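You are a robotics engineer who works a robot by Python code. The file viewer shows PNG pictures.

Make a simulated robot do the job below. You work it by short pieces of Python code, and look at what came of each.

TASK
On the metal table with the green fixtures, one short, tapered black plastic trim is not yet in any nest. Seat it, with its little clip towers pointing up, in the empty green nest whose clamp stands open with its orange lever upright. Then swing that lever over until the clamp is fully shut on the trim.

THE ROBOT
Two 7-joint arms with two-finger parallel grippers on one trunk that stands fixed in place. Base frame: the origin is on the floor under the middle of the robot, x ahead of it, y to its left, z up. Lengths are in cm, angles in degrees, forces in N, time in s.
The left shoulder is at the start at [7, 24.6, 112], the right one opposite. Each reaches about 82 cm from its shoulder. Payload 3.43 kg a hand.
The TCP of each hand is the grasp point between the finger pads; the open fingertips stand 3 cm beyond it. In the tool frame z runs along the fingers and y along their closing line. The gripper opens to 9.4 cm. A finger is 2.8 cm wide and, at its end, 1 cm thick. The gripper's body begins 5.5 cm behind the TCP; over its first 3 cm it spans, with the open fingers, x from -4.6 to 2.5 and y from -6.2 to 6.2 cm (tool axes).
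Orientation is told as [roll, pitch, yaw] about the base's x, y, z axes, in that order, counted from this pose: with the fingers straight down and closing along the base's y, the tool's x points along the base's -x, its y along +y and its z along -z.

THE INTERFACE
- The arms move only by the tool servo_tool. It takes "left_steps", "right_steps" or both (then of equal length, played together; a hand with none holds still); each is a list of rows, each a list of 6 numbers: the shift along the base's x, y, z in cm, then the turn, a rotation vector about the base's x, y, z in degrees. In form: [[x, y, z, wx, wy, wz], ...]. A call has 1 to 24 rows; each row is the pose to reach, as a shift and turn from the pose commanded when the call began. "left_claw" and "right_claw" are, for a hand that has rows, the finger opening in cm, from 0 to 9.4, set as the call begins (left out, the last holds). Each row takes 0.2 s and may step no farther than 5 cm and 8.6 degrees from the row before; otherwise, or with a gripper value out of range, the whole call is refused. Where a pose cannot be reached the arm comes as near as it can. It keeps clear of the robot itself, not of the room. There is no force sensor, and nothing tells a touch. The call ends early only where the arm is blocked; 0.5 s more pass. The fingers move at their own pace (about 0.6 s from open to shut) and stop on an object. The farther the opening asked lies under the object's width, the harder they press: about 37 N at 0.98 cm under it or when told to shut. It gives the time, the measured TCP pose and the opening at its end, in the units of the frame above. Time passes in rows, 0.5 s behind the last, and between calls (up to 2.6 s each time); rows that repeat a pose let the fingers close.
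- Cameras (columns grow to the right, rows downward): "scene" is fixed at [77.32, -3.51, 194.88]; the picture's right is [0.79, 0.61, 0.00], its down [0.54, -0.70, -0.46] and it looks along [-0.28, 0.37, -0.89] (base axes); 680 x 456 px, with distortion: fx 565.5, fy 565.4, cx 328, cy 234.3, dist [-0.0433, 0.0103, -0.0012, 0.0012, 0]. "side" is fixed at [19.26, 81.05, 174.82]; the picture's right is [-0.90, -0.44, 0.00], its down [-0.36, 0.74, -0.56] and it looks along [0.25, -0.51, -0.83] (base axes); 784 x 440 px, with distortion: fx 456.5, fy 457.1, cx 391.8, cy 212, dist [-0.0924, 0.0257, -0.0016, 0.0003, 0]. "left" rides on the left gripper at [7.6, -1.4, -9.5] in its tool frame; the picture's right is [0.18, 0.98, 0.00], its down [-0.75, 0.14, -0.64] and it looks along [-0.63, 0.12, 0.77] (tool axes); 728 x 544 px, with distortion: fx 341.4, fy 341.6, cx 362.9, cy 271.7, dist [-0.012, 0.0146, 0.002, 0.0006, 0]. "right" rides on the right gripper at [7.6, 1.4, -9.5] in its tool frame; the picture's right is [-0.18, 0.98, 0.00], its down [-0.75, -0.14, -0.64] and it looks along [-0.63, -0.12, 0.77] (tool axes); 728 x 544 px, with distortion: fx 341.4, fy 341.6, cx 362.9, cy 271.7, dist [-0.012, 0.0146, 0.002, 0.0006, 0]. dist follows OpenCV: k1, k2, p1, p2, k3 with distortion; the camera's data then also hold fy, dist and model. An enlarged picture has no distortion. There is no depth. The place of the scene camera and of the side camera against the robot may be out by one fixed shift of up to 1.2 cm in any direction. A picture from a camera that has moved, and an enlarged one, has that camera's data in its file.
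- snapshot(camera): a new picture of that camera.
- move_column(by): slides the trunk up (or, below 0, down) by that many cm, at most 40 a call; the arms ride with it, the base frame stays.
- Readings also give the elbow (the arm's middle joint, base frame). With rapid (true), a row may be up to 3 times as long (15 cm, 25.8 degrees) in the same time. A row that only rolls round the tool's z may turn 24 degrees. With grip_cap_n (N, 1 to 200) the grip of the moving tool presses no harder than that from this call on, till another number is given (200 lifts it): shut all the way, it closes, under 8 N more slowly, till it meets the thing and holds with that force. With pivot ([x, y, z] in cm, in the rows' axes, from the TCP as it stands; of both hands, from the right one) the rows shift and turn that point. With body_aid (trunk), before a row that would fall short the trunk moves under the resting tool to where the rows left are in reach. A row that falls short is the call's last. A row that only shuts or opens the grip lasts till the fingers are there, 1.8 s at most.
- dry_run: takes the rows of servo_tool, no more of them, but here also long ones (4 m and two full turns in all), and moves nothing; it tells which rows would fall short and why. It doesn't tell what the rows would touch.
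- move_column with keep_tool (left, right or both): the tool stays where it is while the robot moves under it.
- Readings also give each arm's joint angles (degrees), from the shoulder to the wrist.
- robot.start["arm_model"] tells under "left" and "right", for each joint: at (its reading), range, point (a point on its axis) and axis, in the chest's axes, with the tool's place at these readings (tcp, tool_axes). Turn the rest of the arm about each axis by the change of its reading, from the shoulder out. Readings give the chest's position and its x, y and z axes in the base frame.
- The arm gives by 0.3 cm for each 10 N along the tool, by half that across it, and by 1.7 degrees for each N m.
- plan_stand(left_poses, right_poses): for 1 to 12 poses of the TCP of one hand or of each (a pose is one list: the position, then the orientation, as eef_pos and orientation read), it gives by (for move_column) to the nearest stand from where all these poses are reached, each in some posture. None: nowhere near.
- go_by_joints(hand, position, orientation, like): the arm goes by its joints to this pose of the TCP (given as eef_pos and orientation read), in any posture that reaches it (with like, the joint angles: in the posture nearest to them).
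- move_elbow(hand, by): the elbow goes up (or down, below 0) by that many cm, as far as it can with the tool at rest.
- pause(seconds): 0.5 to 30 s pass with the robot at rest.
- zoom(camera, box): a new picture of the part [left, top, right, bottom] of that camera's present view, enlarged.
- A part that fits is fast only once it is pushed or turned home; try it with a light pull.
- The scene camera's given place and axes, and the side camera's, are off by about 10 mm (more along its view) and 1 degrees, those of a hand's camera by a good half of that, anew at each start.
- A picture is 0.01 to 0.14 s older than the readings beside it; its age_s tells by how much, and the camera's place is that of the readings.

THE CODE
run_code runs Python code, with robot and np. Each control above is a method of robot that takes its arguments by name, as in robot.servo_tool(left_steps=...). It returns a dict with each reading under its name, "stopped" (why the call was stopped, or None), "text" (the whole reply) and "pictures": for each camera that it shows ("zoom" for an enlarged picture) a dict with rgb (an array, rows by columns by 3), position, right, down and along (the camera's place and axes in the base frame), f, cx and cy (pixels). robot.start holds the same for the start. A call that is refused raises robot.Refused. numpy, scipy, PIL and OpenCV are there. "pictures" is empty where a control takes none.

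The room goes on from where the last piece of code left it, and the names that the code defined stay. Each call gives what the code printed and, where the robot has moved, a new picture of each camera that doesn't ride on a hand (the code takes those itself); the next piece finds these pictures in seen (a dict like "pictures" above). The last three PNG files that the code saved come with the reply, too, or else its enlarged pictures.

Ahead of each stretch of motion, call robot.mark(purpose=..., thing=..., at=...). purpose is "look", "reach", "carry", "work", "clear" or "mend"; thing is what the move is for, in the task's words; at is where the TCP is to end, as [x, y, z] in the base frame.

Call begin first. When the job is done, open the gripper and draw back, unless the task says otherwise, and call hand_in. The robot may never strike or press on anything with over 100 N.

Request:
begin()

```text
The code runs in /workdir/runs/start0.
time: 0.0
left_eef_pos: [39.78, 42.05, 117.76]
left_orientation: [0.0, 0.0, 0.0]
left_finger_gap: 9.41
left_joint angles: [169.6, -12.5, -40.4, 100.5, 45.5, -95.9, -13.2]
left_elbow: [14.37, 20.08, 139.92]
right_eef_pos: [52.91, -36.26, 119.61]
right_orientation: [0.2, 0.1, 0.1]
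right_finger_gap: 9.39
right_joint angles: [152.7, 37.6, 32.3, 71.1, 93.4, 120.9, 150.5]
right_elbow: [20.18, -40.95, 131.96]
trunk travel left (down, up): [-70.0, 14.0]
chest position: [0.07, -0.13, 111.88]
chest axes: [[1.0, 0.0004, -0.0001], [-0.0004, 1.0, 0.0], [0.0001, 0.0, 1.0]]
at 0 s; pictures: scene, side
```

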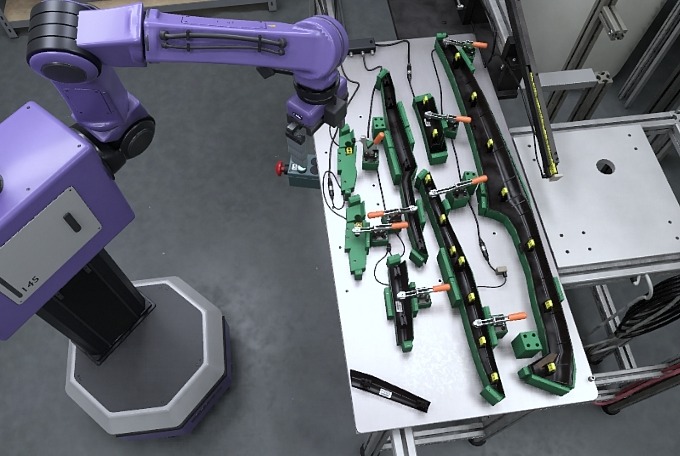

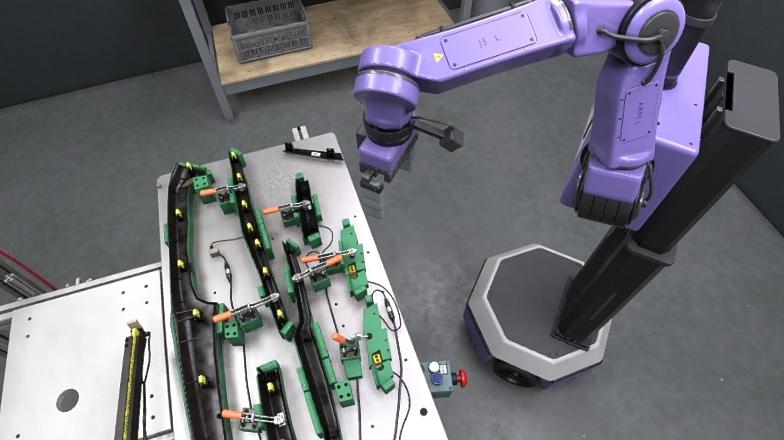

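```python
from PIL import Image
import cv2, json
print(robot.start.keys())
for k,v in robot.start['pictures'].items():
    print(k,{a:(b if a!='rgb' else b.shape) for a,b in v.items()})
print(robot.start['arm_model'])
def Z(cam,box,name):
    r=robot.zoom(camera=cam,box=box)
    p=r['pictures']['zoom']
    Image.fromarray(p['rgb']).save(name)
    print(name,{a:(b if a!='rgb' else b.shape) for a,b in p.items()})
    return p
z1=Z('scene',[335,345,445,435],'z1.png')
z2=Z('scene',[315,110,425,210],'z2.png')
z3=Z('scene',[315,185,425,285],'z3.png')
```

```text
dict_keys(['stopped', 'text', 'time', 'left_eef_pos', 'left_orientation', 'left_finger_gap', 'left_joint angles', 'left_elbow', 'right_eef_pos', 'right_orientation', 'right_finger_gap', 'right_joint angles', 'right_elbow', 'trunk travel left (down, up)', 'chest position', 'chest axes', 'pictures', 'arm_model'])
scene {'position': array([ 77.32,  -3.51, 194.88]), 'right': array([0.7892, 0.6141, 0.    ]), 'down': array([ 0.5444, -0.6996, -0.4628]), 'along': array([-0.2842,  0.3652, -0.8865]), 'f': 565.5, 'cx': 328.0, 'cy': 234.3, 'fy': 565.4, 'dist': array([-0.0433,  0.0103, -0.0012,  0.0012,  0.    ]), 'model': 'radial', 'age_s': 0.025, 'rgb': (456, 680, 3)}
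right {'position': array([ 45.26, -34.99, 129.2 ]), 'right': array([1.847e-01, 9.828e-01, 4.000e-04]), 'down': array([ 0.7526, -0.1418,  0.643 ]), 'along': array([ 0.632 , -0.1184, -0.7658]), 'f': 341.4, 'cx': 362.9, 'cy': 271.7, 'fy': 341.6, 'dist': array([-0.012 ,  0.0146,  0.002 ,  0.0006,  0.    ]), 'model': 'radial', 'age_s': 0.044, 'rgb': (544, 728, 3)}
left {'position': array([ 32.08,  40.57, 127.33]), 'right': array([-0.1851,  0.9827,  0.0011]), 'down': array([0.7552, 0.1415, 0.6401]), 'along': array([ 0.6289,  0.1194, -0.7683]), 'f': 341.4, 'cx': 362.9, 'cy': 271.7, 'fy': 341.6, 'dist': array([-0.012 ,  0.0146,  0.002 ,  0.0006,  0.    ]), 'model': 'radial', 'age_s': 0.045, 'rgb': (544, 728, 3)}
side {'position': array([ 19.26,  81.05, 174.82]), 'right': array([-0.8985, -0.4389,  0.    ]), 'down': array([-0.3628,  0.7427, -0.5628]), 'along': array([ 0.247 , -0.5057, -0.8266]), 'f': 456.5, 'cx': 391.8, 'cy': 212.0, 'fy': 457.1, 'dist': array([-0.0924,  0.0257, -0.0016,  0.0003,  0.    ]), 'model': 'radial', 'age_s': 0.025, 'rgb': (440, 784, 3)}
{'left': {'at': [169.6, -12.53, -40.42, 100.46, 45.49, -95.87, -13.21], 'range': [[-66.0, 170.0], [-23.0, 147.0], [-147.0, 147.0], [2.0, 144.0], [-164.0, 164.0], [-164.0, 164.0], [-172.0, 172.0]], 'point': [[6.99, 17.71, 0.01], [6.99, 24.63, 0.01], [8.52, 22.75, 8.35], [14.38, 20.23, 27.81], [23.12, 27.02, 28.76], [39.71, 42.07, 24.81], [39.71, 42.07, 19.31]], 'axis': [[0.0, -1.0, 0.0], [-0.9836, 0.0, 0.1804], [-0.1761, 0.2169, -0.9602], [-0.6079, 0.7432, 0.2794], [-0.7294, -0.6618, 0.1734], [0.198, -0.8429, 0.5003], [-0.0003, 0.0001, 1.0]], 'slides': [False, False, False, False, False, False, False], 'tcp': [39.71, 42.07, 5.81], 'tool_axes': [[-1.0, -0.0004, -0.0003], [-0.0004, 1.0, -0.0001], [0.0003, -0.0001, -1.0]]}, 'right':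 {'at': [152.71, 37.55, 32.28, 71.08, 93.42, 120.88, 150.45], 'range': [[-66.0, 170.0], [-23.0, 147.0], [-147.0, 147.0], [2.0, 144.0], [-164.0, 164.0], [-164.0, 164.0], [-172.0, 172.0]], 'point': [[6.99, -17.7, 0.01], [6.99, -24.62, 0.01], [10.14, -29.92, 6.13], [20.18, -41.01, 20.12], [30.71, -40.96, 23.64], [52.77, -36.34, 26.72], [52.77, -36.34, 21.22]], 'axis': [[0.0, -1.0, 0.0], [0.8888, 0.0, -0.4584], [0.3634, -0.6095, 0.7046], [-0.2384, 0.6703, 0.7027], [0.9698, 0.2029, 0.1354], [0.428, 0.7531, -0.4997], [0.0007, 0.0002, -1.0]], 'slides': [False, False, False, False, False, False, False], 'tcp': [52.78, -36.34, 7.72], 'tool_axes': [[-1.0, 0.0008, -0.0007], [0.0008, 1.0, 0.0002], [0.0007, 0.0002, -1.0]]}}
z1.png {'position': array([ 77.32,  -3.51, 194.88]), 'right': array([0.7892, 0.6141, 0.    ]), 'down': array([ 0.5444, -0.6996, -0.4628]), 'along': array([-0.2842,  0.3652, -0.8865]), 'f': 2818.2, 'cx': 29.1, 'cy': -553.3, 'age_s': 0.025, 'rgb': (455, 680, 3)}
z2.png {'position': array([ 77.32,  -3.51, 194.88]), 'right': array([0.7892, 0.6141, 0.    ]), 'down': array([ 0.5444, -0.6996, -0.4628]), 'along': array([-0.2842,  0.3652, -0.8865]), 'f': 2569.0, 'cx': 148.7, 'cy': 565.8, 'age_s': 0.025, 'rgb': (455, 680, 3)}
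z3.png {'position': array([ 77.32,  -3.51, 194.88]), 'right': array([0.7892, 0.6141, 0.    ]), 'down': array([ 0.5444, -0.6996, -0.4628]), 'along': array([-0.2842,  0.3652, -0.8865]), 'f': 2571.2, 'cx': 148.8, 'cy': 224.3, 'age_s': 0.025, 'rgb': (455, 680, 3)}
at 0 s; pictures: z1.png, z2.png, z3.png
```

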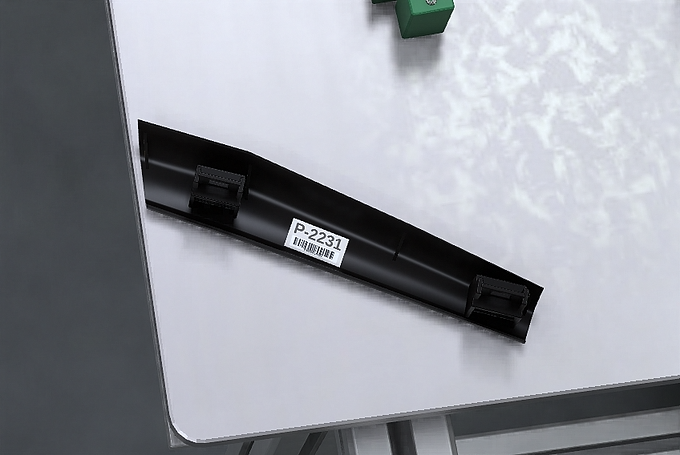

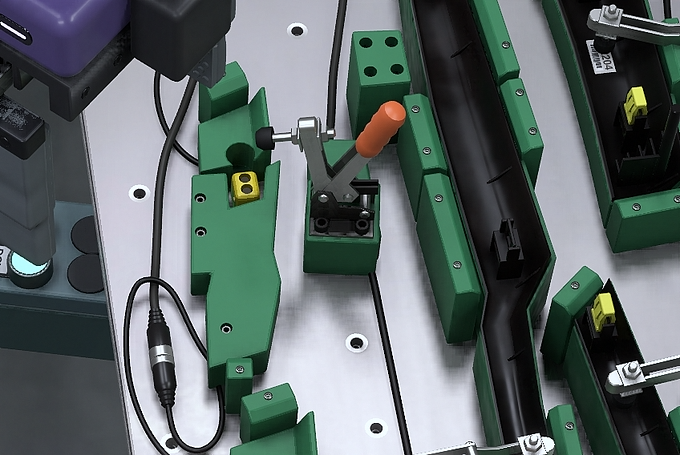

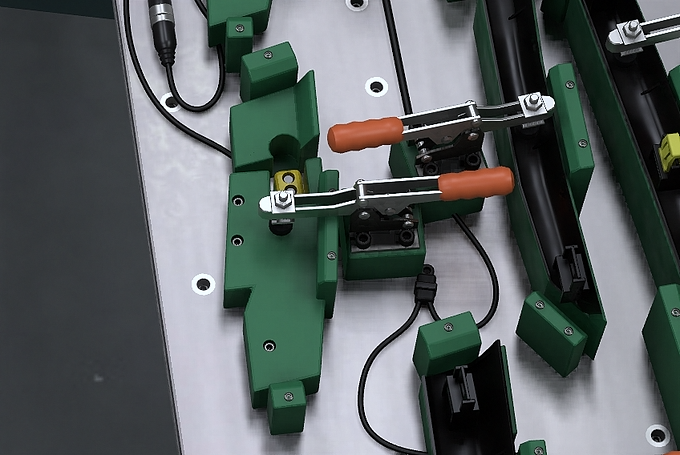

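```python
z4=Z('side',[325,290,425,400],'z4.png')
z5=Z('side',[275,125,355,180],'z5.png')
Image.fromarray(robot.start['pictures']['left']['rgb']).save('l0.png')
```

```text
z4.png {'position': array([ 19.26,  81.05, 174.82]), 'right': array([-0.8985, -0.4389,  0.    ]), 'down': array([-0.3628,  0.7427, -0.5628]), 'along': array([ 0.247 , -0.5057, -0.8266]), 'f': 1787.1, 'cx': 459.2, 'cy': -306.1, 'age_s': 0.025, 'rgb': (443, 784, 3)}
z5.png {'position': array([ 19.26,  81.05, 174.82]), 'right': array([-0.8985, -0.4389,  0.    ]), 'down': array([-0.3628,  0.7427, -0.5628]), 'along': array([ 0.247 , -0.5057, -0.8266]), 'f': 3637.6, 'cx': 1008.0, 'cy': 698.0, 'age_s': 0.025, 'rgb': (443, 784, 3)}
at 0 s; pictures: z4.png, z5.png, l0.png
```

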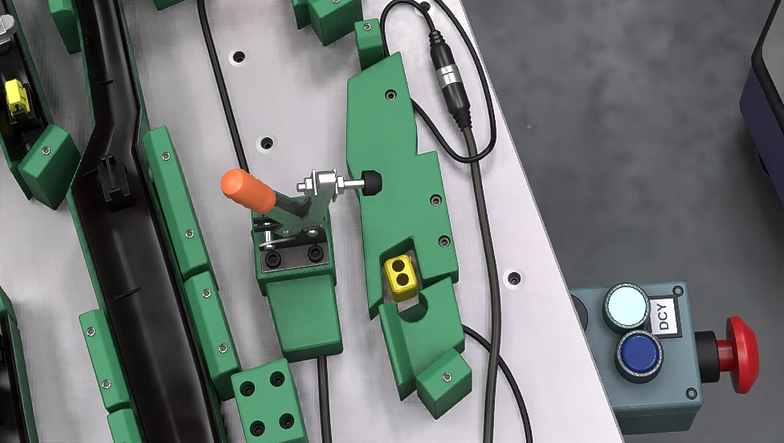

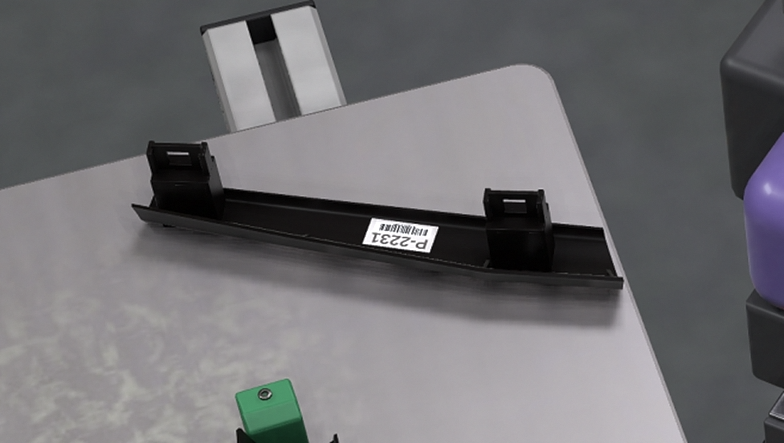

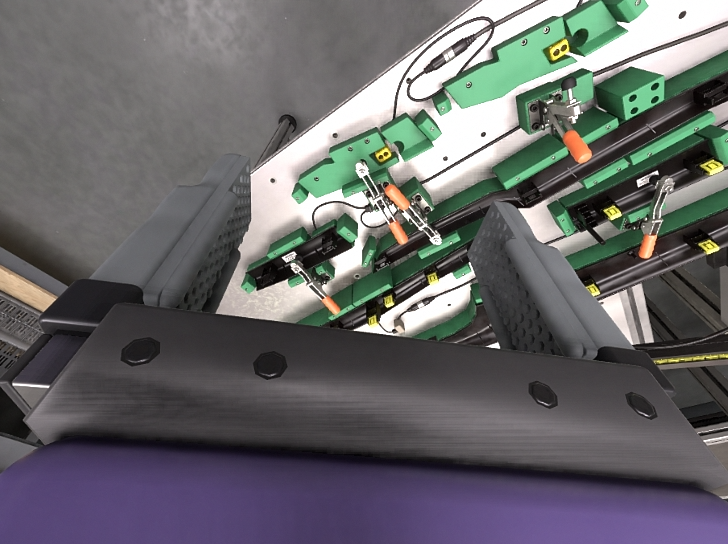

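```python
def K(p):
    return np.array([[p['f'],0,p['cx']],[0,p.get('fy',p['f']),p['cy']],[0,0,1.]])
def D(p):
    return np.array(p.get('dist',np.zeros(5)),float)
def Rm(p):
    R=np.array([p['right'],p['down'],p['along']],float)
    u,s,vt=np.linalg.svd(R); return u@vt
def ray(p,uv):
    n=cv2.undistortPoints(np.array([[uv]],float),K(p),D(p))[0,0]
    d=Rm(p).T@np.array([n[0],n[1],1.]); return np.array(p['position'],float),d/np.linalg.norm(d)
def proj(p,X):
    X=np.atleast_2d(np.array(X,float))
    c=(X-np.array(p['position']))@Rm(p).T
    uv,_=cv2.projectPoints(c,np.zeros(3),np.zeros(3),K(p),D(p))
    return uv[:,0,:]
def tri(*obs):
    A=np.zeros((3,3));b=np.zeros(3)
    rs=[ray(p,uv) for p,uv in obs]
    for o,d in rs:
        M=np.eye(3)-np.outer(d,d);A+=M;b+=M@o
    X=np.linalg.solve(A,b)
    return X,[round(float(np.linalg.norm(np.cross(X-o,d))),2) for o,d in rs]
def onz(p,uv,z):
    o,d=ray(p,uv); return o+d*(z-o[2])/d[2]
np.set_printoptions(precision=2,suppress=True)
def Z(cam,box,name,scale=1):
    r=robot.zoom(camera=cam,box=box)
    p=r['pictures']['zoom']
    im=Image.fromarray(p['rgb'])
    im.save(name)
    return p
z6=Z('left',[420,0,660,180],'z6.png')
z7=Z('left',[280,90,460,230],'z7.png')
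Image.fromarray(robot.start['pictures']['right']['rgb']).save('r0.png')
```

```text
at 0 s; pictures: z6.png, z7.png, r0.png
```

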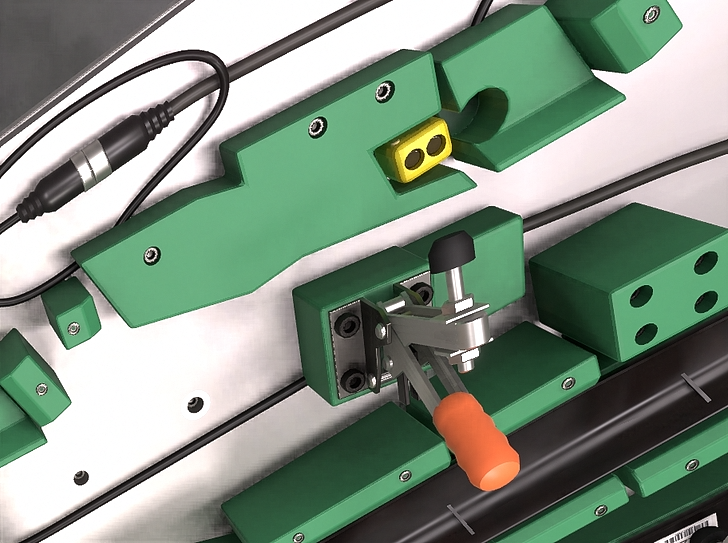

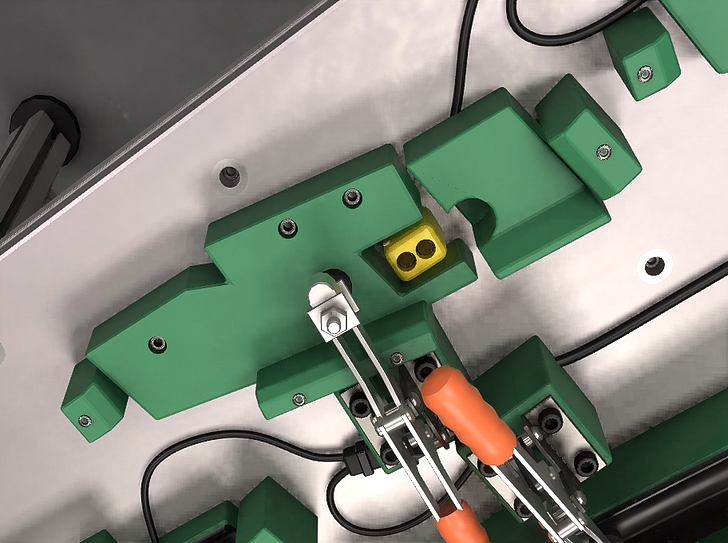

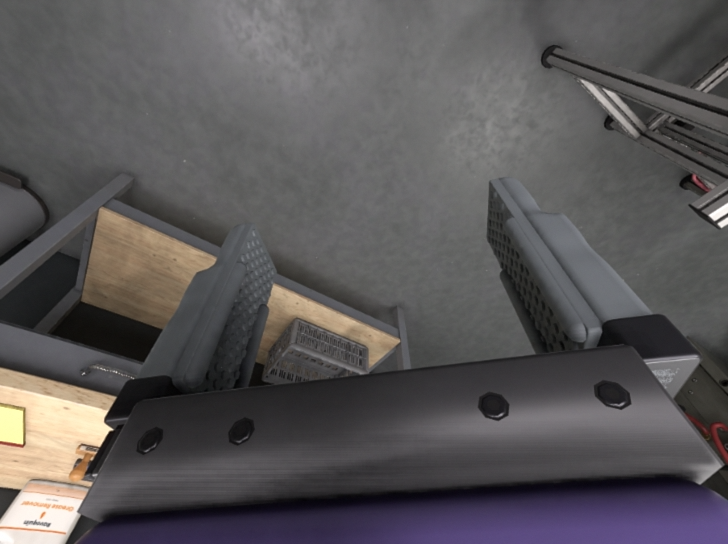

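```python
F={'s1':[(z2,(226,328)),(z4,(390,95)),(z6,(151,255))],
's2':[(z2,(200,232)),(z4,(435,200)),(z6,(317,127))],
's3':[(z2,(199,198)),(z4,(444,241)),(z6,(384,91))],
'senA':[(z2,(247,189)),(z4,(399,266)),(z6,(414,159))],
'senB':[(z2,(244,178)),(z4,(403,279)),(z6,(436,145))],
'stop_small':[(z2,(239,369)),(z4,(367,27)),(z6,(73,328))],
'stop_big':[(z4,(447,377)),(z6,(651,14))],
'lever':[(z2,(393,113)),(z4,(234,182)),(z6,(497,472))],
'hole1':[(z2,(356,343)),(z4,(266,143)),(z6,(195,405))],
'hole2':[(z2,(376,428)),(z4,(238,57)),(z6,(81,478))],
'hole3':[(z2,(139,193)),(z4,(514,278))],
'pad':[(z2,(257,138)),(z4,(381,183))],
'tr_label':[(z1,(317,243)),(z5,(400,236))],
'tr_wide_far':[(z1,(138,120)),(z5,(623,280))],
'tr_wide_near':[(z1,(146,207)),(z5,(604,227))],
'tr_narrow_far':[(z1,(543,288)),(z5,(132,205))],
}
for k,o in F.items():
    print(k,*tri(*o), '| pairs', [tri(o[i],o[j])[0] for i in range(len(o)) for j in range(i+1,len(o))] if len(o)>2 else '')
```

```text
s1 [37.67 52.44 88.94] [0.72, 0.53, 0.25] | pairs [array([37.81, 52.41, 89.05]), array([37.73, 53.15, 87.66]), array([37.26, 52.24, 89.55])]
s2 [33.26 56.2  88.94] [0.67, 0.51, 0.19] | pairs [array([33.36, 56.19, 89.  ]), array([33.2 , 57.05, 87.5 ]), array([32.94, 55.98, 89.36])]
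s3 [31.99 57.79 88.96] [0.66, 0.52, 0.16] | pairs [array([32.08, 57.79, 89.02]), array([31.9 , 58.69, 87.5 ]), array([31.7 , 57.57, 89.3 ])]
senA [33.45 59.78 88.76] [0.71, 0.56, 0.17] | pairs [array([33.55, 59.78, 88.85]), array([33.4 , 60.8 , 87.21]), array([33.13, 59.52, 89.1 ])]
senB [32.97 60.23 88.8 ] [0.67, 0.53, 0.16] | pairs [array([33.06, 60.24, 88.88]), array([32.9 , 61.24, 87.27]), array([32.67, 59.98, 89.12])]
stop_small [40.06 50.23 90.33] [0.72, 0.54, 0.28] | pairs [array([40.22, 50.18, 90.46]), array([40.18, 50.88, 89.14]), array([39.59, 50.06, 91.06])]
stop_big [28.66 63.41 90.69] [0.16, 0.16] | pairs 
lever [40.01 61.98 97.8 ] [0.69, 0.44, 0.32] | pairs [array([40.18, 61.96, 98.03]), array([40.06, 63.12, 96.42]), array([39.66, 61.67, 98.06])]
hole1 [42.57 56.76 86.82] [0.71, 0.51, 0.28] | pairs [array([42.71, 56.74, 87.  ]), array([42.7 , 57.55, 85.58]), array([42.13, 56.51, 87.36])]
hole2 [46.17 53.39 86.79] [0.73, 0.53, 0.31] | pairs [array([46.33, 53.34, 87.01]), array([46.38, 54.07, 85.65]), array([45.64, 53.16, 87.47])]
hole3 [28.54 57.36 86.94] [0.62, 0.62] | pairs 
pad [34.88 58.48 95.51] [0.6, 0.6] | pairs 
tr_label [71.39 20.38 87.24] [0.82, 0.82] | pairs 
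tr_wide_far [63.46 19.73 88.42] [0.8, 0.8] | pairs 
tr_wide_near [65.54 17.46 87.56] [0.82, 0.82] | pairs 
tr_narrow_far [78.97 23.84 88.52] [0.82, 0.82] | pairs
at 0 s; pictures: none, as the robot has not moved
```

```python
def up(p,name,box=None,s=2,gamma=0.5):
    a=p['rgb']
    if box: a=a[box[1]:box[3],box[0]:box[2]]
    a=(255*(a/255.)**gamma).astype(np.uint8)
    Image.fromarray(a).resize((int(a.shape[1]*s),int(a.shape[0]*s)),Image.LANCZOS).save(name)
zt1=Z('scene',[340,362,440,422],'t.png'); up(zt1,'a.png',s=2)
zt2=Z('side',[278,132,350,172],'t.png'); up(zt2,'b.png',s=1.8)
zt3=Z('scene',[365,245,465,360],'t.png'); up(zt3,'c.png',s=2,gamma=0.7)
import os; os.remove('t.png')
print(zt1['f'],zt2['f'])
```

```text
3822.4 4910.8
at 0 s; pictures: a.png, b.png, c.png
```

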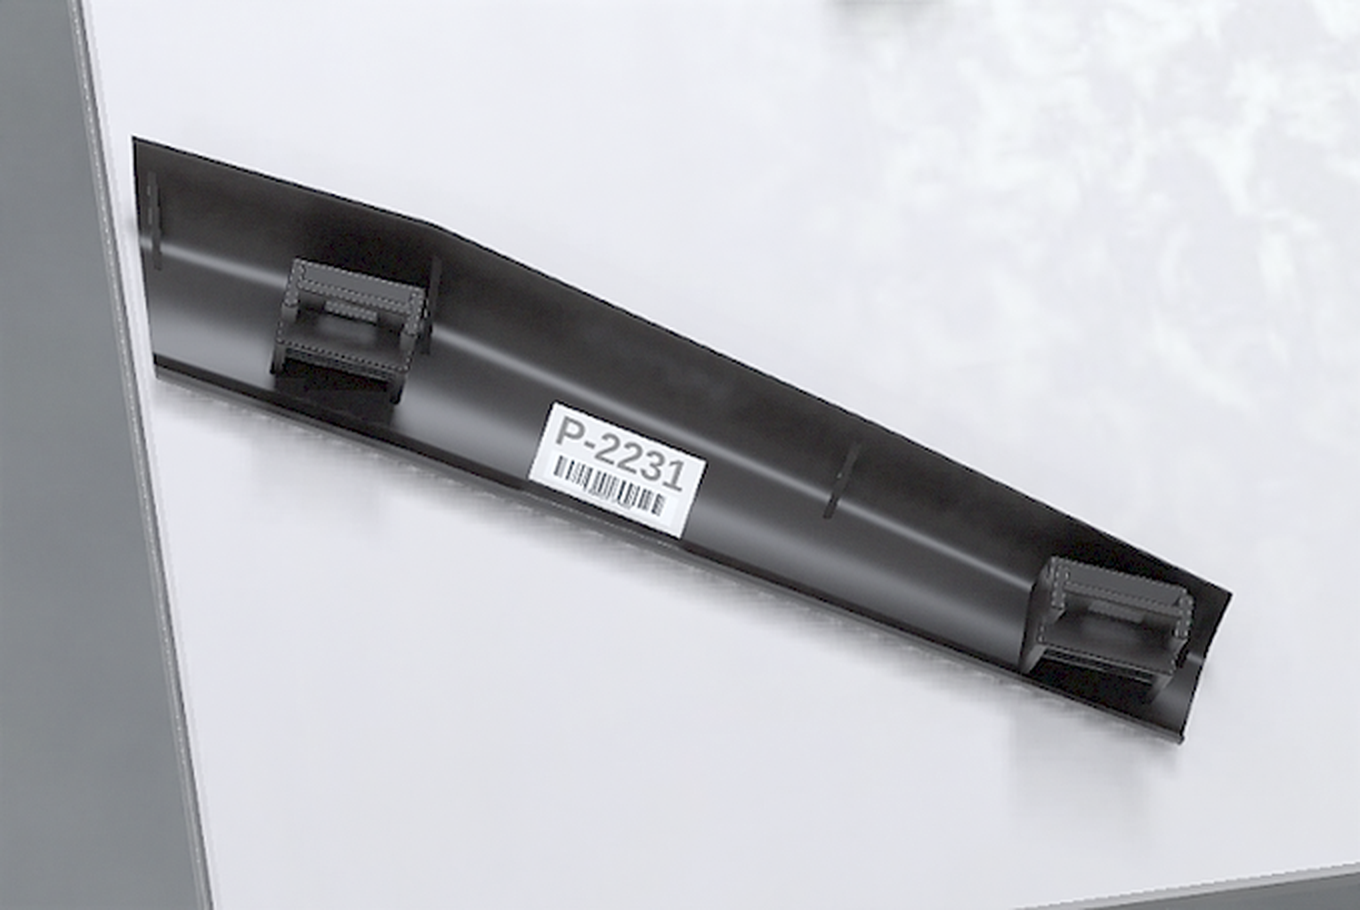

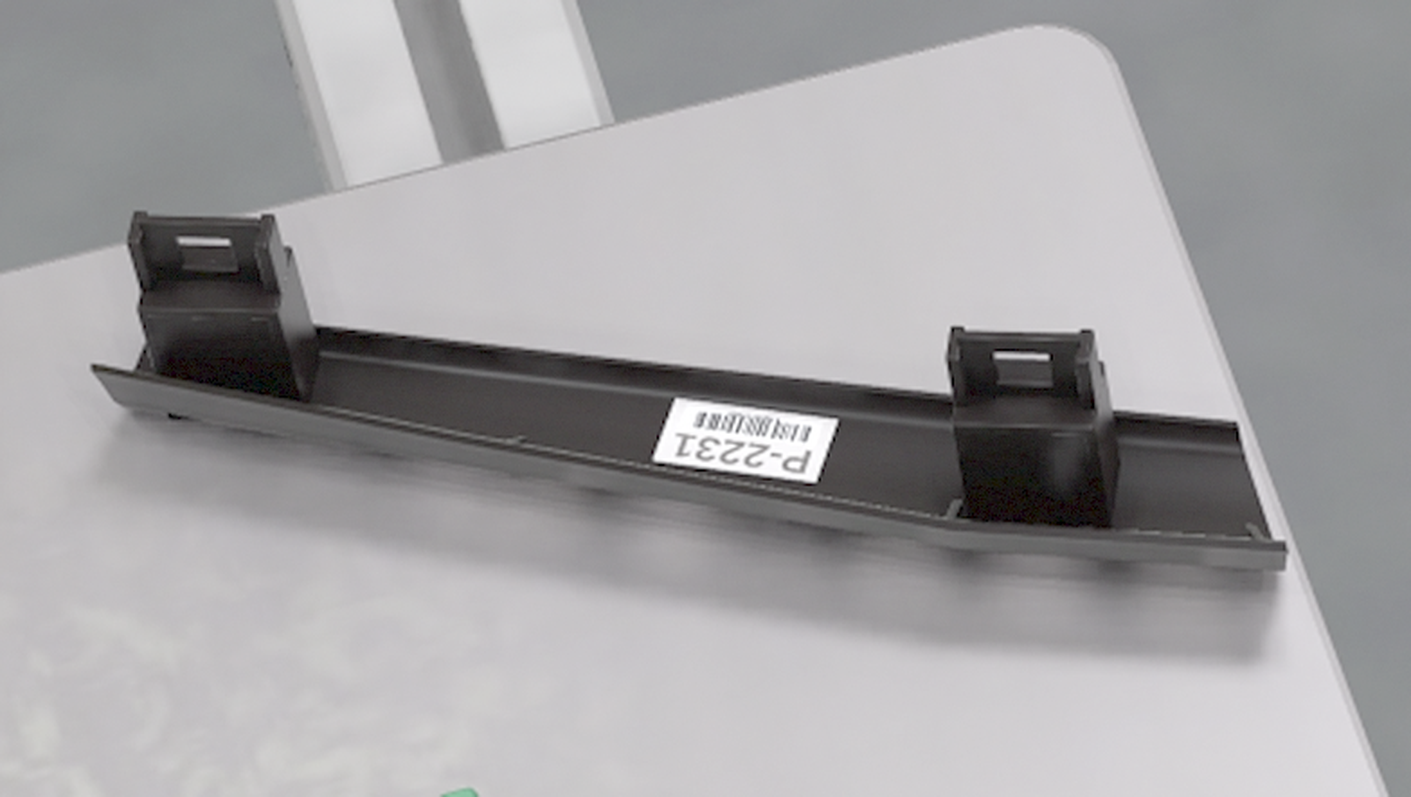

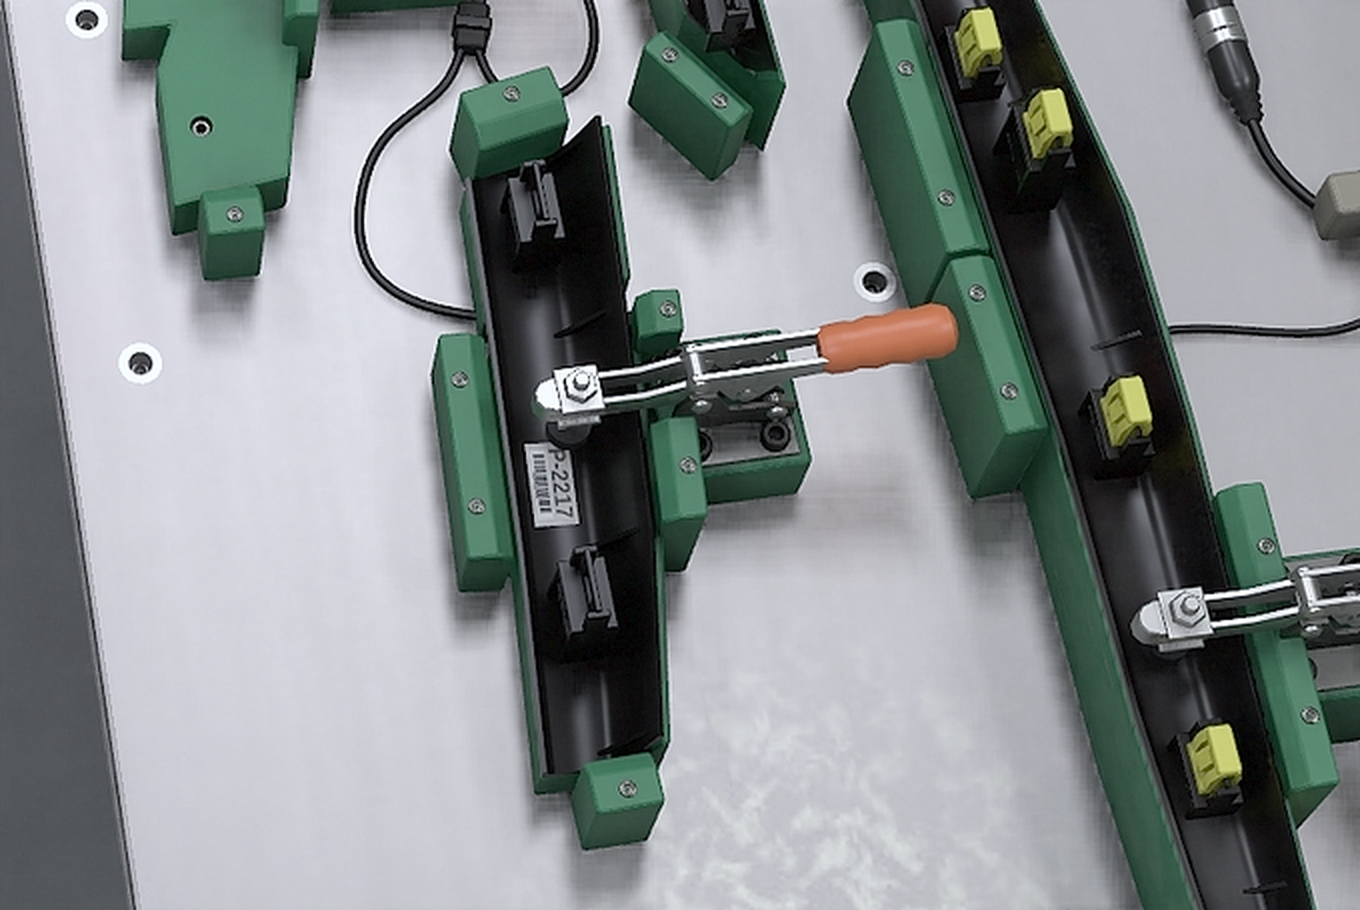

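```python
def ZZ(cam,box,name,s=2,gamma=0.8):
    p=robot.zoom(camera=cam,box=box)['pictures']['zoom']
    up(p,name,s=s,gamma=gamma)
    q=dict(p); q['f']=p['f']*s; q['cx']=(p['cx']+0.5)*s-0.5; q['cy']=(p['cy']+0.5)*s-0.5
    q['rgb']=np.array(Image.open(name))
    return q
na=ZZ('scene',[320,120,400,202],'a.png')
nb=ZZ('side',[335,290,410,400],'b.png',s=2)
nc=ZZ('left',[425,0,655,125],'c.png',s=2)
```

```text
at 0 s; pictures: a.png, b.png, c.png
```

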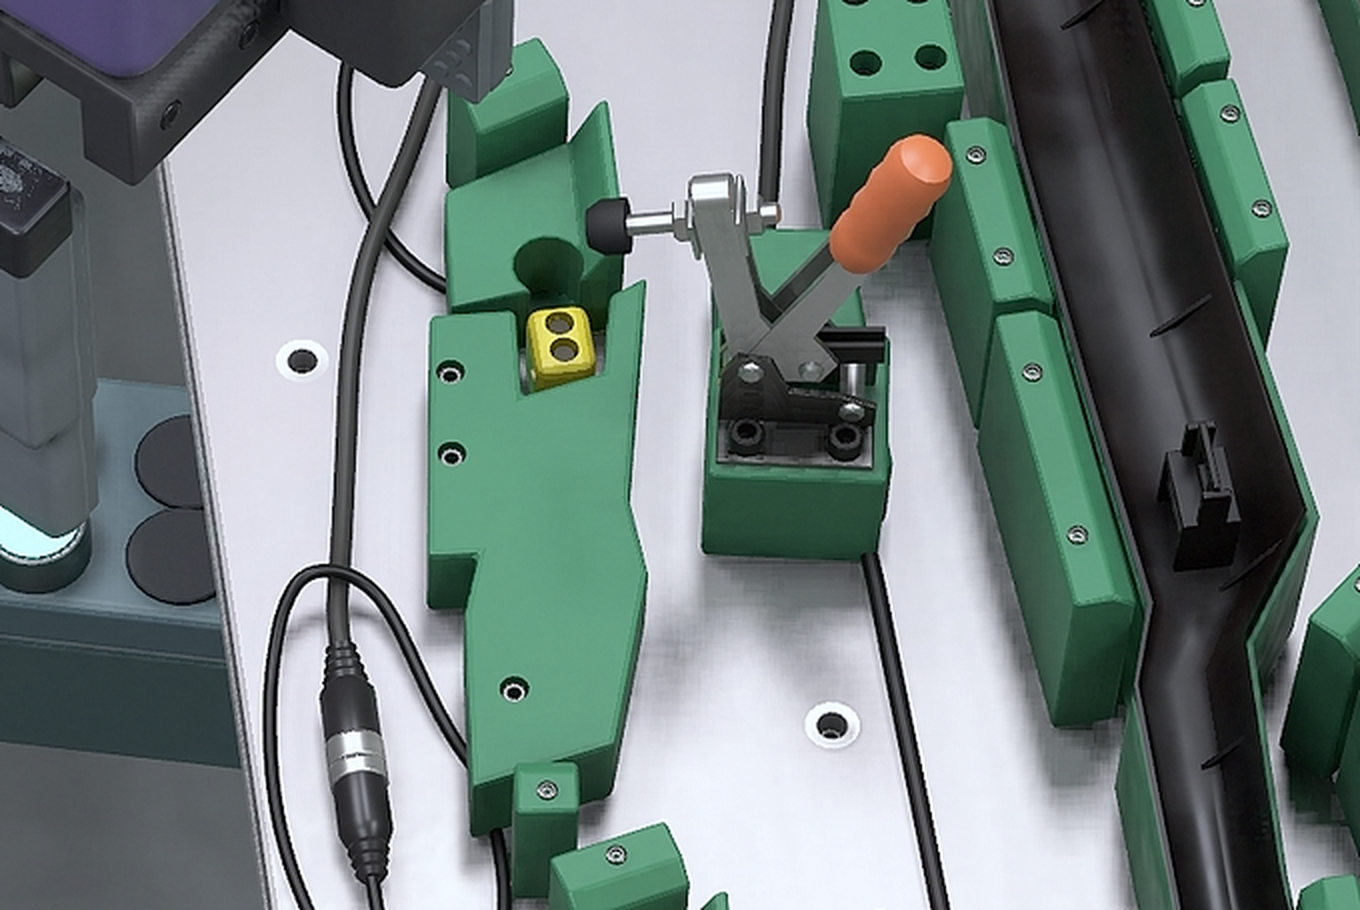

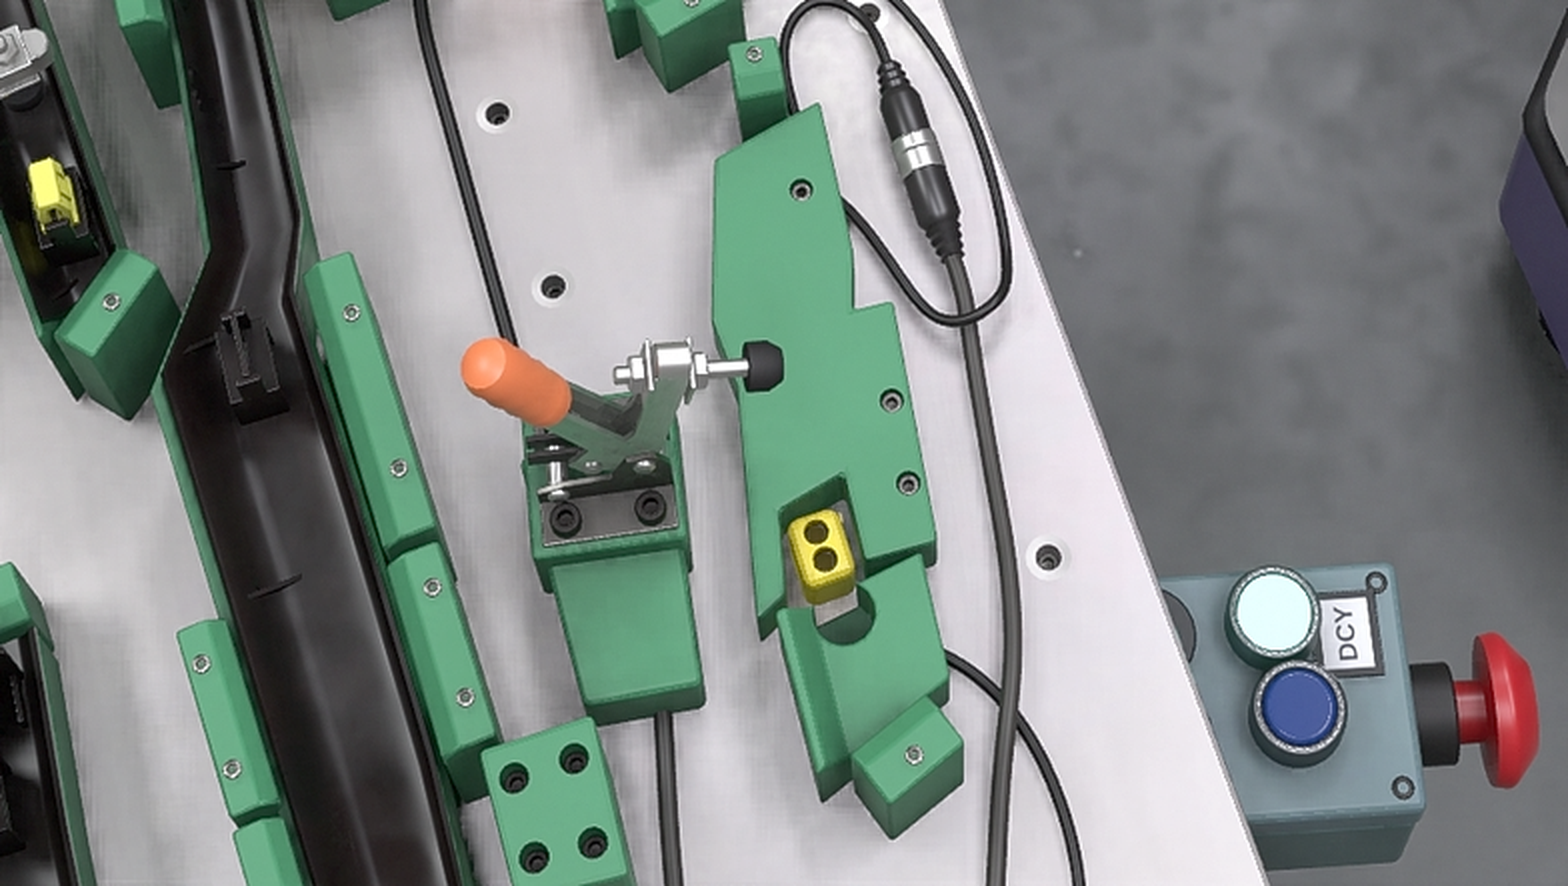

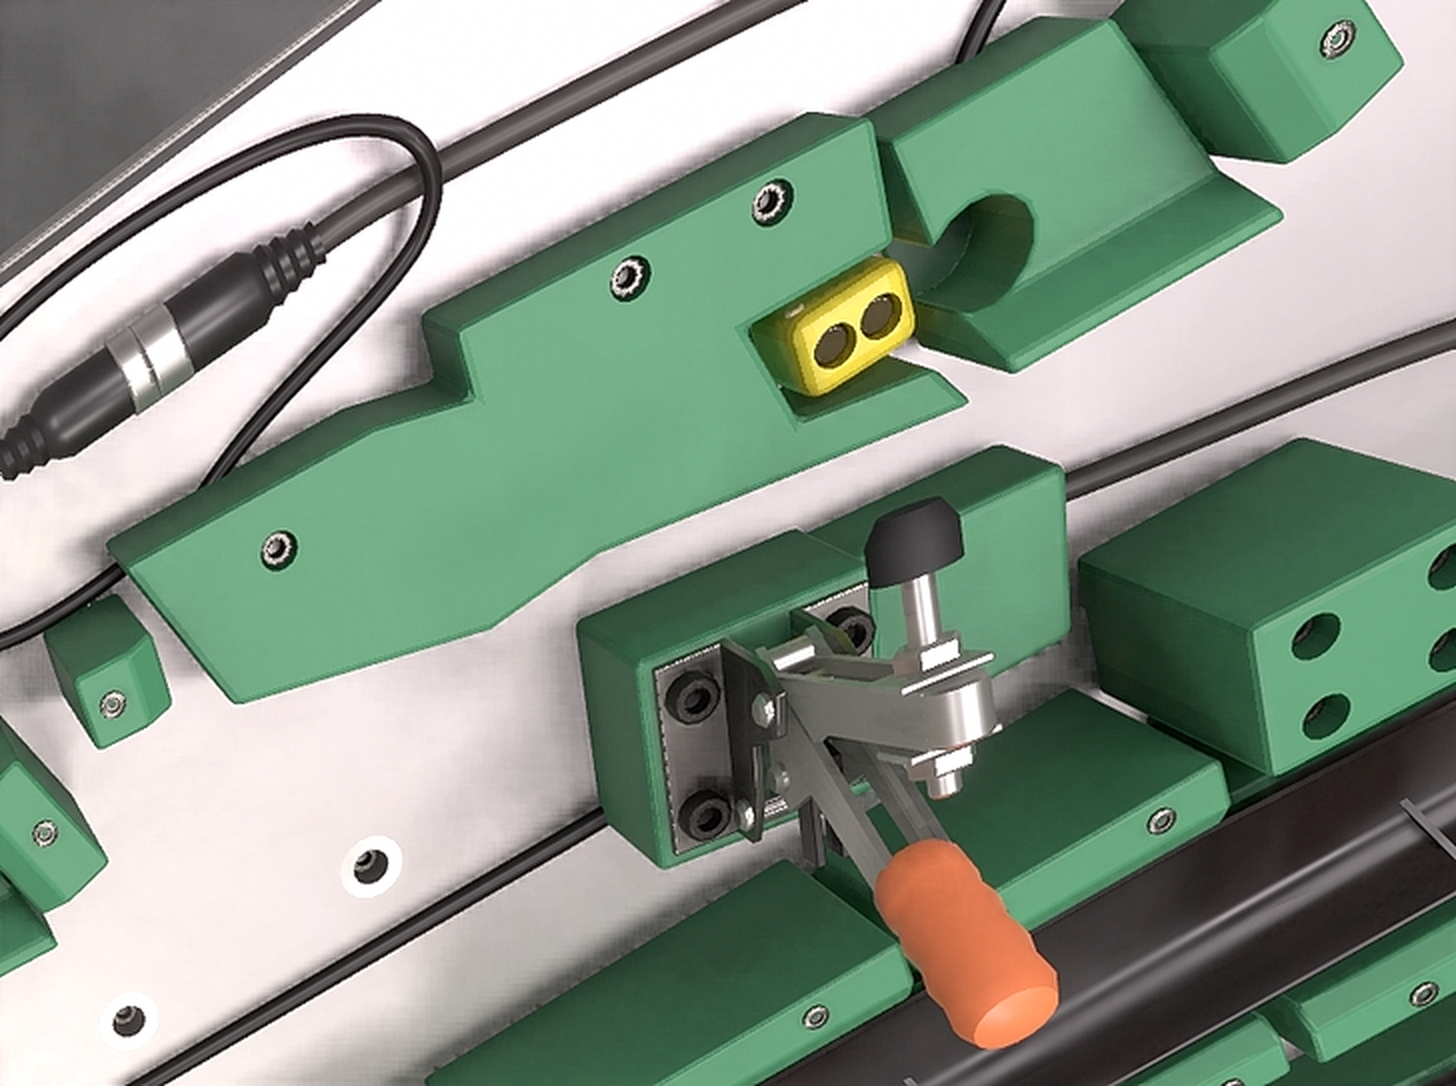

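```python
from scipy.optimize import least_squares
from scipy.spatial.transform import Rotation as Rot
def scaled(p,s):
    q=dict(p); q['f']=p['f']*s; q['cx']=(p['cx']+0.5)*s-0.5; q['cy']=(p['cy']+0.5)*s-0.5; return q
R0=np.array([[-1,0,0],[0,1,0],[0,0,-1.]])
def Rtool(o): return Rot.from_euler('xyz',o,degrees=True).as_matrix()@R0
# shots: name -> dict(p=picture, cam=id, shot=id)
SH={}
def reg(name,p,cam,shot=None): SH[name]=dict(p=p,cam=cam,shot=shot)
ta=scaled(zt1,2); tb=scaled(zt2,1.8); tc=scaled(zt3,2)
for n,p in dict(na=na,ta=ta,tc=tc,z1=z1,z2=z2,z3=z3).items(): reg(n,p,'scene')
for n,p in dict(nb=nb,tb=tb,z4=z4,z5=z5).items(): reg(n,p,'side')
for n,p in dict(nc=nc,z6=z6,z7=z7).items(): reg(n,p,'left','L0')
OBS={}
def ob(shot,**kw):
    for k,v in kw.items(): OBS.setdefault(k,{})[shot]=v
ob('na',s1=(514,690),s2=(451,455),s3=(450,373),senA=(565,350),senB=(560,322),stop_small=(547,790),hole1=(831,725),hole3=(301,360),stopB_big=(617,855),lever=(923,158),g1=(1078,535),g2=(1032,372),g3=(1003,256),g4=(976,154),g5=(1262,208),g6=(1230,113),bh1=(866,62),bh2=(930,56),cs1=(746,432),cs2=(846,436),piv_arm=(751,372),piv_link=(852,411),piv_h=(811,370))
ob('nb',s1=(801,189),s2=(891,400),s3=(908,483),senA=(816,532),senB=(824,559),stop_small=(754,54),stop_big=(913,755),hole1=(553,287),hole2=(497,114),hole3=(1048,557),lever=(486,364),g1=(351,312),g2=(398,467),g3=(433,587),g4=(465,697),g5=(201,663),g6=(231,769),bh1=(573,759),bh2=(513,778))
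ob('nc',s1=(278,550),s2=(629,277),s3=(771,201),senA=(833,345),senB=(877,315),stop_small=(112,704),stop_big=(1337,38),hole1=(371,866),hole2=(129,1021),lever=(1016,1016),g1=(816,1017),g2=(1161,821),stopB_big=(45,833),cs1=(693,695),cs2=(708,815),piv_arm=(765,710),piv_link=(745,817),piv_h=(778,778),bh1=(1316,636),bh2=(1326,716))
ob('z7',Bs1=(157,344),Bs2=(288,228),Bs3=(352,197),Bstop_small=(85,421),stopB_big=(603,152),hole2=(654,266),hole4=(229,176),stop_small=(645,73))
ob('z3',Bs1=(269,346),Bs2=(237,241),Bs3=(238,201),Bstop_small=(288,397),hole4=(203,284),hole2=(376,87))
ob('ta',lab1=(556,403),lab2=(706,462),lab3=(681,538),lab4=(529,477),w_far=(134,137),n_far=(1231,595),w_near=(154,358),bend=(432,223))
ob('tb',lab1=(817,483),lab2=(653,461),lab3=(676,398),lab4=(838,419),w_far=(1285,544),n_far=(92,365),w_near=(1237,423),bend=(940,520))
CAL={'scene':np.zeros(6),'side':np.zeros(6),'left':np.zeros(6)}
SHOTC={}
def corr(p,cam,shot,cal=None,sc=None):
    cal=CAL if cal is None else cal; sc=SHOTC if sc is None else sc
    c=cal[cam]; R=Rm(p)
    q=dict(p)
    pos=np.array(p['position'],float)+R.T@c[:3]
    R2=Rot.from_rotvec(np.radians(c[3:])).as_matrix()@R
    if shot is not None and shot in sc:
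        s=sc[shot]; pos=pos+s[:3]; R2=R2@Rot.from_rotvec(np.radians(s[3:])).as_matrix().T
    q['position']=pos;q['right'],q['down'],q['along']=R2
    return q
def C(n): return corr(SH[n]['p'],SH[n]['cam'],SH[n]['shot'])
def fproj(q,X):
    c=np.array([q['right'],q['down'],q['along']])@(X-q['position'])
    if 'dist' in q: return proj(q,X)[0]
    return np.array([q['f']*c[0]/c[2]+q['cx'],q['f']*c[1]/c[2]+q['cy']])
PTS={}
EXTRA=[]
def BA(verbose=True):
    global CAL,SHOTC
    names=[k for k,v in OBS.items() if len({(SH[s]['cam'],SH[s]['shot']) for s in v})>1]
    shots=sorted({v['shot'] for v in SH.values() if v['shot']})
    cams=list(CAL)
    x0=np.concatenate([CAL[c] for c in cams]+[SHOTC.get(s,np.zeros(6)) for s in shots]+[tri(*[(C(s),uv) for s,uv in OBS[n].items()])[0] for n in names])
    def un(x):
        cal={c:x[6*i:6*i+6] for i,c in enumerate(cams)}; o=6*len(cams)
        sc={s:x[o+6*i:o+6*i+6] for i,s in enumerate(shots)}; o+=6*len(shots)
        P={n:x[o+3*i:o+3*i+3] for i,n in enumerate(names)}
        return cal,sc,P
    def res(x,rep=False):
        cal,sc,P=un(x); r=[]
        Q={n:corr(v['p'],v['cam'],v['shot'],cal,sc) for n,v in SH.items()}
        for n in names:
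            for s,uv in OBS[n].items():
                e=fproj(Q[s],P[n])-np.array(uv)
                dist=np.linalg.norm(P[n]-Q[s]['position'])
                ecm=e*dist/Q[s]['f']
                sig=np.hypot(0.025,1.0*dist/Q[s]['f'])
                r+=list(ecm/sig)
                if rep and np.linalg.norm(ecm)>0.1: print('  res',n,s,ecm)
        for c in cams:
            r+=list(cal[c]/(np.array([.7,.7,1.,.7,.7,.7]) if c!='left' else np.array([.35,.35,.5,.4,.4,.4])))
        for s in shots: r+=list(sc[s]/np.array([.06,.06,.06,.15,.15,.15]))
        for f in EXTRA: r+=list(f(cal,sc,P,Q))
        return np.array(r)
    sol=least_squares(res,x0,loss='soft_l1',f_scale=2.0)
    CAL,SHOTC,P=un(sol.x); PTS.update(P)
    if verbose:
        res(sol.x,True); print('cost',sol.cost,len(sol.fun)); print(CAL); print(SHOTC)
    return P
P=BA()
for k,v in P.items(): print(k,v)
```

```text
cost 409.65288205756707 208
{'scene': array([ -6.86, -23.35,  88.3 ,  -0.02,  -0.  ,  -0.02]), 'side': array([ 4.4 , -7.81, 62.88, -0.03,  0.02,  0.06]), 'left': array([ 0.3 ,  1.06,  1.46, -0.  ,  0.  , -0.01])}
{'L0': array([ 0.02,  0.01,  0.  ,  0.  ,  0.  , -0.  ])}
s1 [ 33.81  41.3  126.59]
s2 [ 33.77  41.33 126.59]
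s3 [ 33.76  41.34 126.59]
senA [ 33.77  41.35 126.59]
senB [ 33.77  41.36 126.59]
stop_small [ 33.82  41.28 126.6 ]
hole1 [ 33.84  41.33 126.58]
hole3 [ 33.73  41.34 126.58]
stopB_big [ 33.84  41.27 126.61]
lever [ 33.82  41.37 126.66]
g1 [ 33.85  41.37 126.62]
g2 [ 33.82  41.39 126.63]
g3 [ 33.82  41.4  126.61]
g4 [ 33.81  41.41 126.61]
g5 [ 33.85  41.43 126.62]
g6 [ 33.84  41.44 126.62]
bh1 [ 33.79  41.41 126.62]
bh2 [ 33.8   41.42 126.62]
cs1 [ 33.81  41.34 126.61]
cs2 [ 33.82  41.35 126.61]
piv_arm [ 33.81  41.35 126.62]
piv_link [ 33.82  41.36 126.61]
piv_h [ 33.82  41.35 126.62]
stop_big [ 33.74  41.38 126.6 ]
hole2 [ 33.87  41.3  126.58]
Bs1 [ 33.91  41.19 126.6 ]
Bs2 [ 33.87  41.21 126.6 ]
Bs3 [ 33.86  41.22 126.6 ]
Bstop_small [ 33.92  41.17 126.6 ]
hole4 [ 33.87  41.2  126.58]
lab1 [ 34.05  41.05 126.57]
lab2 [ 34.07  41.06 126.57]
lab3 [ 34.07  41.05 126.57]
lab4 [ 34.05  41.05 126.57]
w_far [ 34.    41.05 126.58]
n_far [ 34.12  41.08 126.58]
w_near [ 34.02  41.03 126.58]
bend [ 34.03  41.06 126.58]
at 0 s; pictures: none, as the robot has not moved
```

```python
CAL={'scene':np.zeros(6),'side':np.zeros(6),'left':np.zeros(6)}; SHOTC={}; PTS={}
def BA(verbose=True):
    global CAL,SHOTC
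    names=[k for k,v in OBS.items() if len({(SH[s]['cam'],SH[s]['shot']) for s in v})>1]
    shots=sorted({v['shot'] for v in SH.values() if v['shot']})
    cams=list(CAL)
    P0={n:tri(*[(C(s),uv) for s,uv in OBS[n].items()])[0] for n in names}
    x0=np.concatenate([CAL[c] for c in cams]+[SHOTC.get(s,np.zeros(6)) for s in shots]+[P0[n] for n in names])
    DI={(n,s):np.linalg.norm(P0[n]-SH[s]['p']['position'])/SH[s]['p']['f'] for n in names for s in OBS[n]}
    # undistorted normalised obs
    NO={(n,s):cv2.undistortPoints(np.array([[uv]],float),K(SH[s]['p']),D(SH[s]['p']))[0,0] for n in names for s,uv in OBS[n].items()}
    def un(x):
        cal={c:x[6*i:6*i+6] for i,c in enumerate(cams)}; o=6*len(cams)
        sc={s:x[o+6*i:o+6*i+6] for i,s in enumerate(shots)}; o+=6*len(shots)
        P={n:x[o+3*i:o+3*i+3] for i,n in enumerate(names)}
        return cal,sc,P
    keys={}
    for n,v in SH.items(): keys.setdefault((v['cam'],v['shot']),n)
    def res(x,rep=False):
        cal,sc,P=un(x); r=[]
        Q={}
        for k,n in keys.items():
            q=corr(SH[n]['p'],k[0],k[1],cal,sc); Q[k]=(q['position'],np.array([q['right'],q['down'],q['along']]))
        for n in names:
            for s in OBS[n]:
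                o,R=Q[(SH[s]['cam'],SH[s]['shot'])]
                c=R@(P[n]-o)
                e=(c[:2]/c[2]-NO[n,s])*SH[s]['p']['f']
                ecm=e*DI[n,s]
                sig=np.hypot(0.025,1.0*DI[n,s])
                r+=list(ecm/sig)
                if rep and np.linalg.norm(ecm)>0.1: print('  res',n,s,ecm)
        for c in cams:
            r+=list(cal[c]/(np.array([.7,.7,1.,.7,.7,.7]) if c!='left' else np.array([.35,.35,.5,.4,.4,.4])))
        for s in shots: r+=list(sc[s]/np.array([.06,.06,.06,.15,.15,.15]))
        for f in EXTRA: r+=list(f(cal,sc,P,Q))
        return np.array(r)
    sol=least_squares(res,x0,loss='soft_l1',f_scale=2.5,max_nfev=40)
    CAL,SHOTC,P=un(sol.x); PTS.update(P)
    if verbose:
        res(sol.x,True); print('cost',sol.cost,len(sol.fun)); print(CAL); print(SHOTC)
    return P
P=BA()
for k,v in P.items(): print(k,v)
```

```text
res g1 nb [0.15 2.49]
  res g1 nc [-3.46  1.05]
  res g2 na [-0.02 -0.12]
  res g2 nb [0.12 1.11]
  res g2 nc [-6.31  3.14]
cost 1359.8394415775947 208
{'scene': array([-0.34,  0.41,  0.26, -0.28,  0.17, -0.18]), 'side': array([-0.36,  1.25,  0.29, -0.29,  0.17,  0.39]), 'left': array([-0.1 ,  0.17, -0.4 ,  0.13, -0.2 , -0.06])}
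{'L0': array([ 0.  , -0.  ,  0.01,  0.03, -0.01,  0.01])}
s1 [37.48 52.76 88.55]
s2 [33.01 56.55 88.57]
s3 [31.75 58.17 88.57]
senA [33.23 60.15 88.42]
senB [32.75 60.61 88.43]
stop_small [39.91 50.56 89.88]
hole1 [42.37 57.13 86.49]
hole3 [28.2  57.69 86.54]
stopB_big [41.98 50.03 90.19]
lever [39.82 62.46 97.65]
g1 [44.35 62.64 88.86]
g2 [41.73 64.51 90.26]
g3 [40.01 65.84 91.14]
g4 [38.09 67.62 91.17]
g5 [43.67 69.71 91.65]
g6 [41.81 71.33 91.65]
bh1 [35.18 67.79 91.73]
bh2 [36.15 68.72 91.73]
cs1 [38.01 59.76 90.02]
cs2 [39.68 60.92 90.03]
piv_arm [37.77 60.2  91.45]
piv_link [39.53 61.35 90.34]
piv_h [38.67 60.99 91.39]
stop_big [28.65 64.06 90.26]
hole2 [46.04 53.71 86.42]
Bs1 [50.69 38.42 88.51]
Bs2 [46.3  41.88 88.46]
Bs3 [45.06 43.59 88.44]
Bstop_small [53.15 36.47 89.69]
hole4 [45.8  39.93 86.44]
lab1 [70.02 20.92 86.52]
lab2 [72.15 21.54 86.51]
lab3 [72.46 20.48 86.52]
lab4 [70.33 19.86 86.56]
w_far [63.33 20.03 87.82]
n_far [78.89 24.19 87.66]
w_near [65.32 17.91 87.03]
bend [67.4  21.64 87.87]
at 0 s; pictures: none, as the robot has not moved
```

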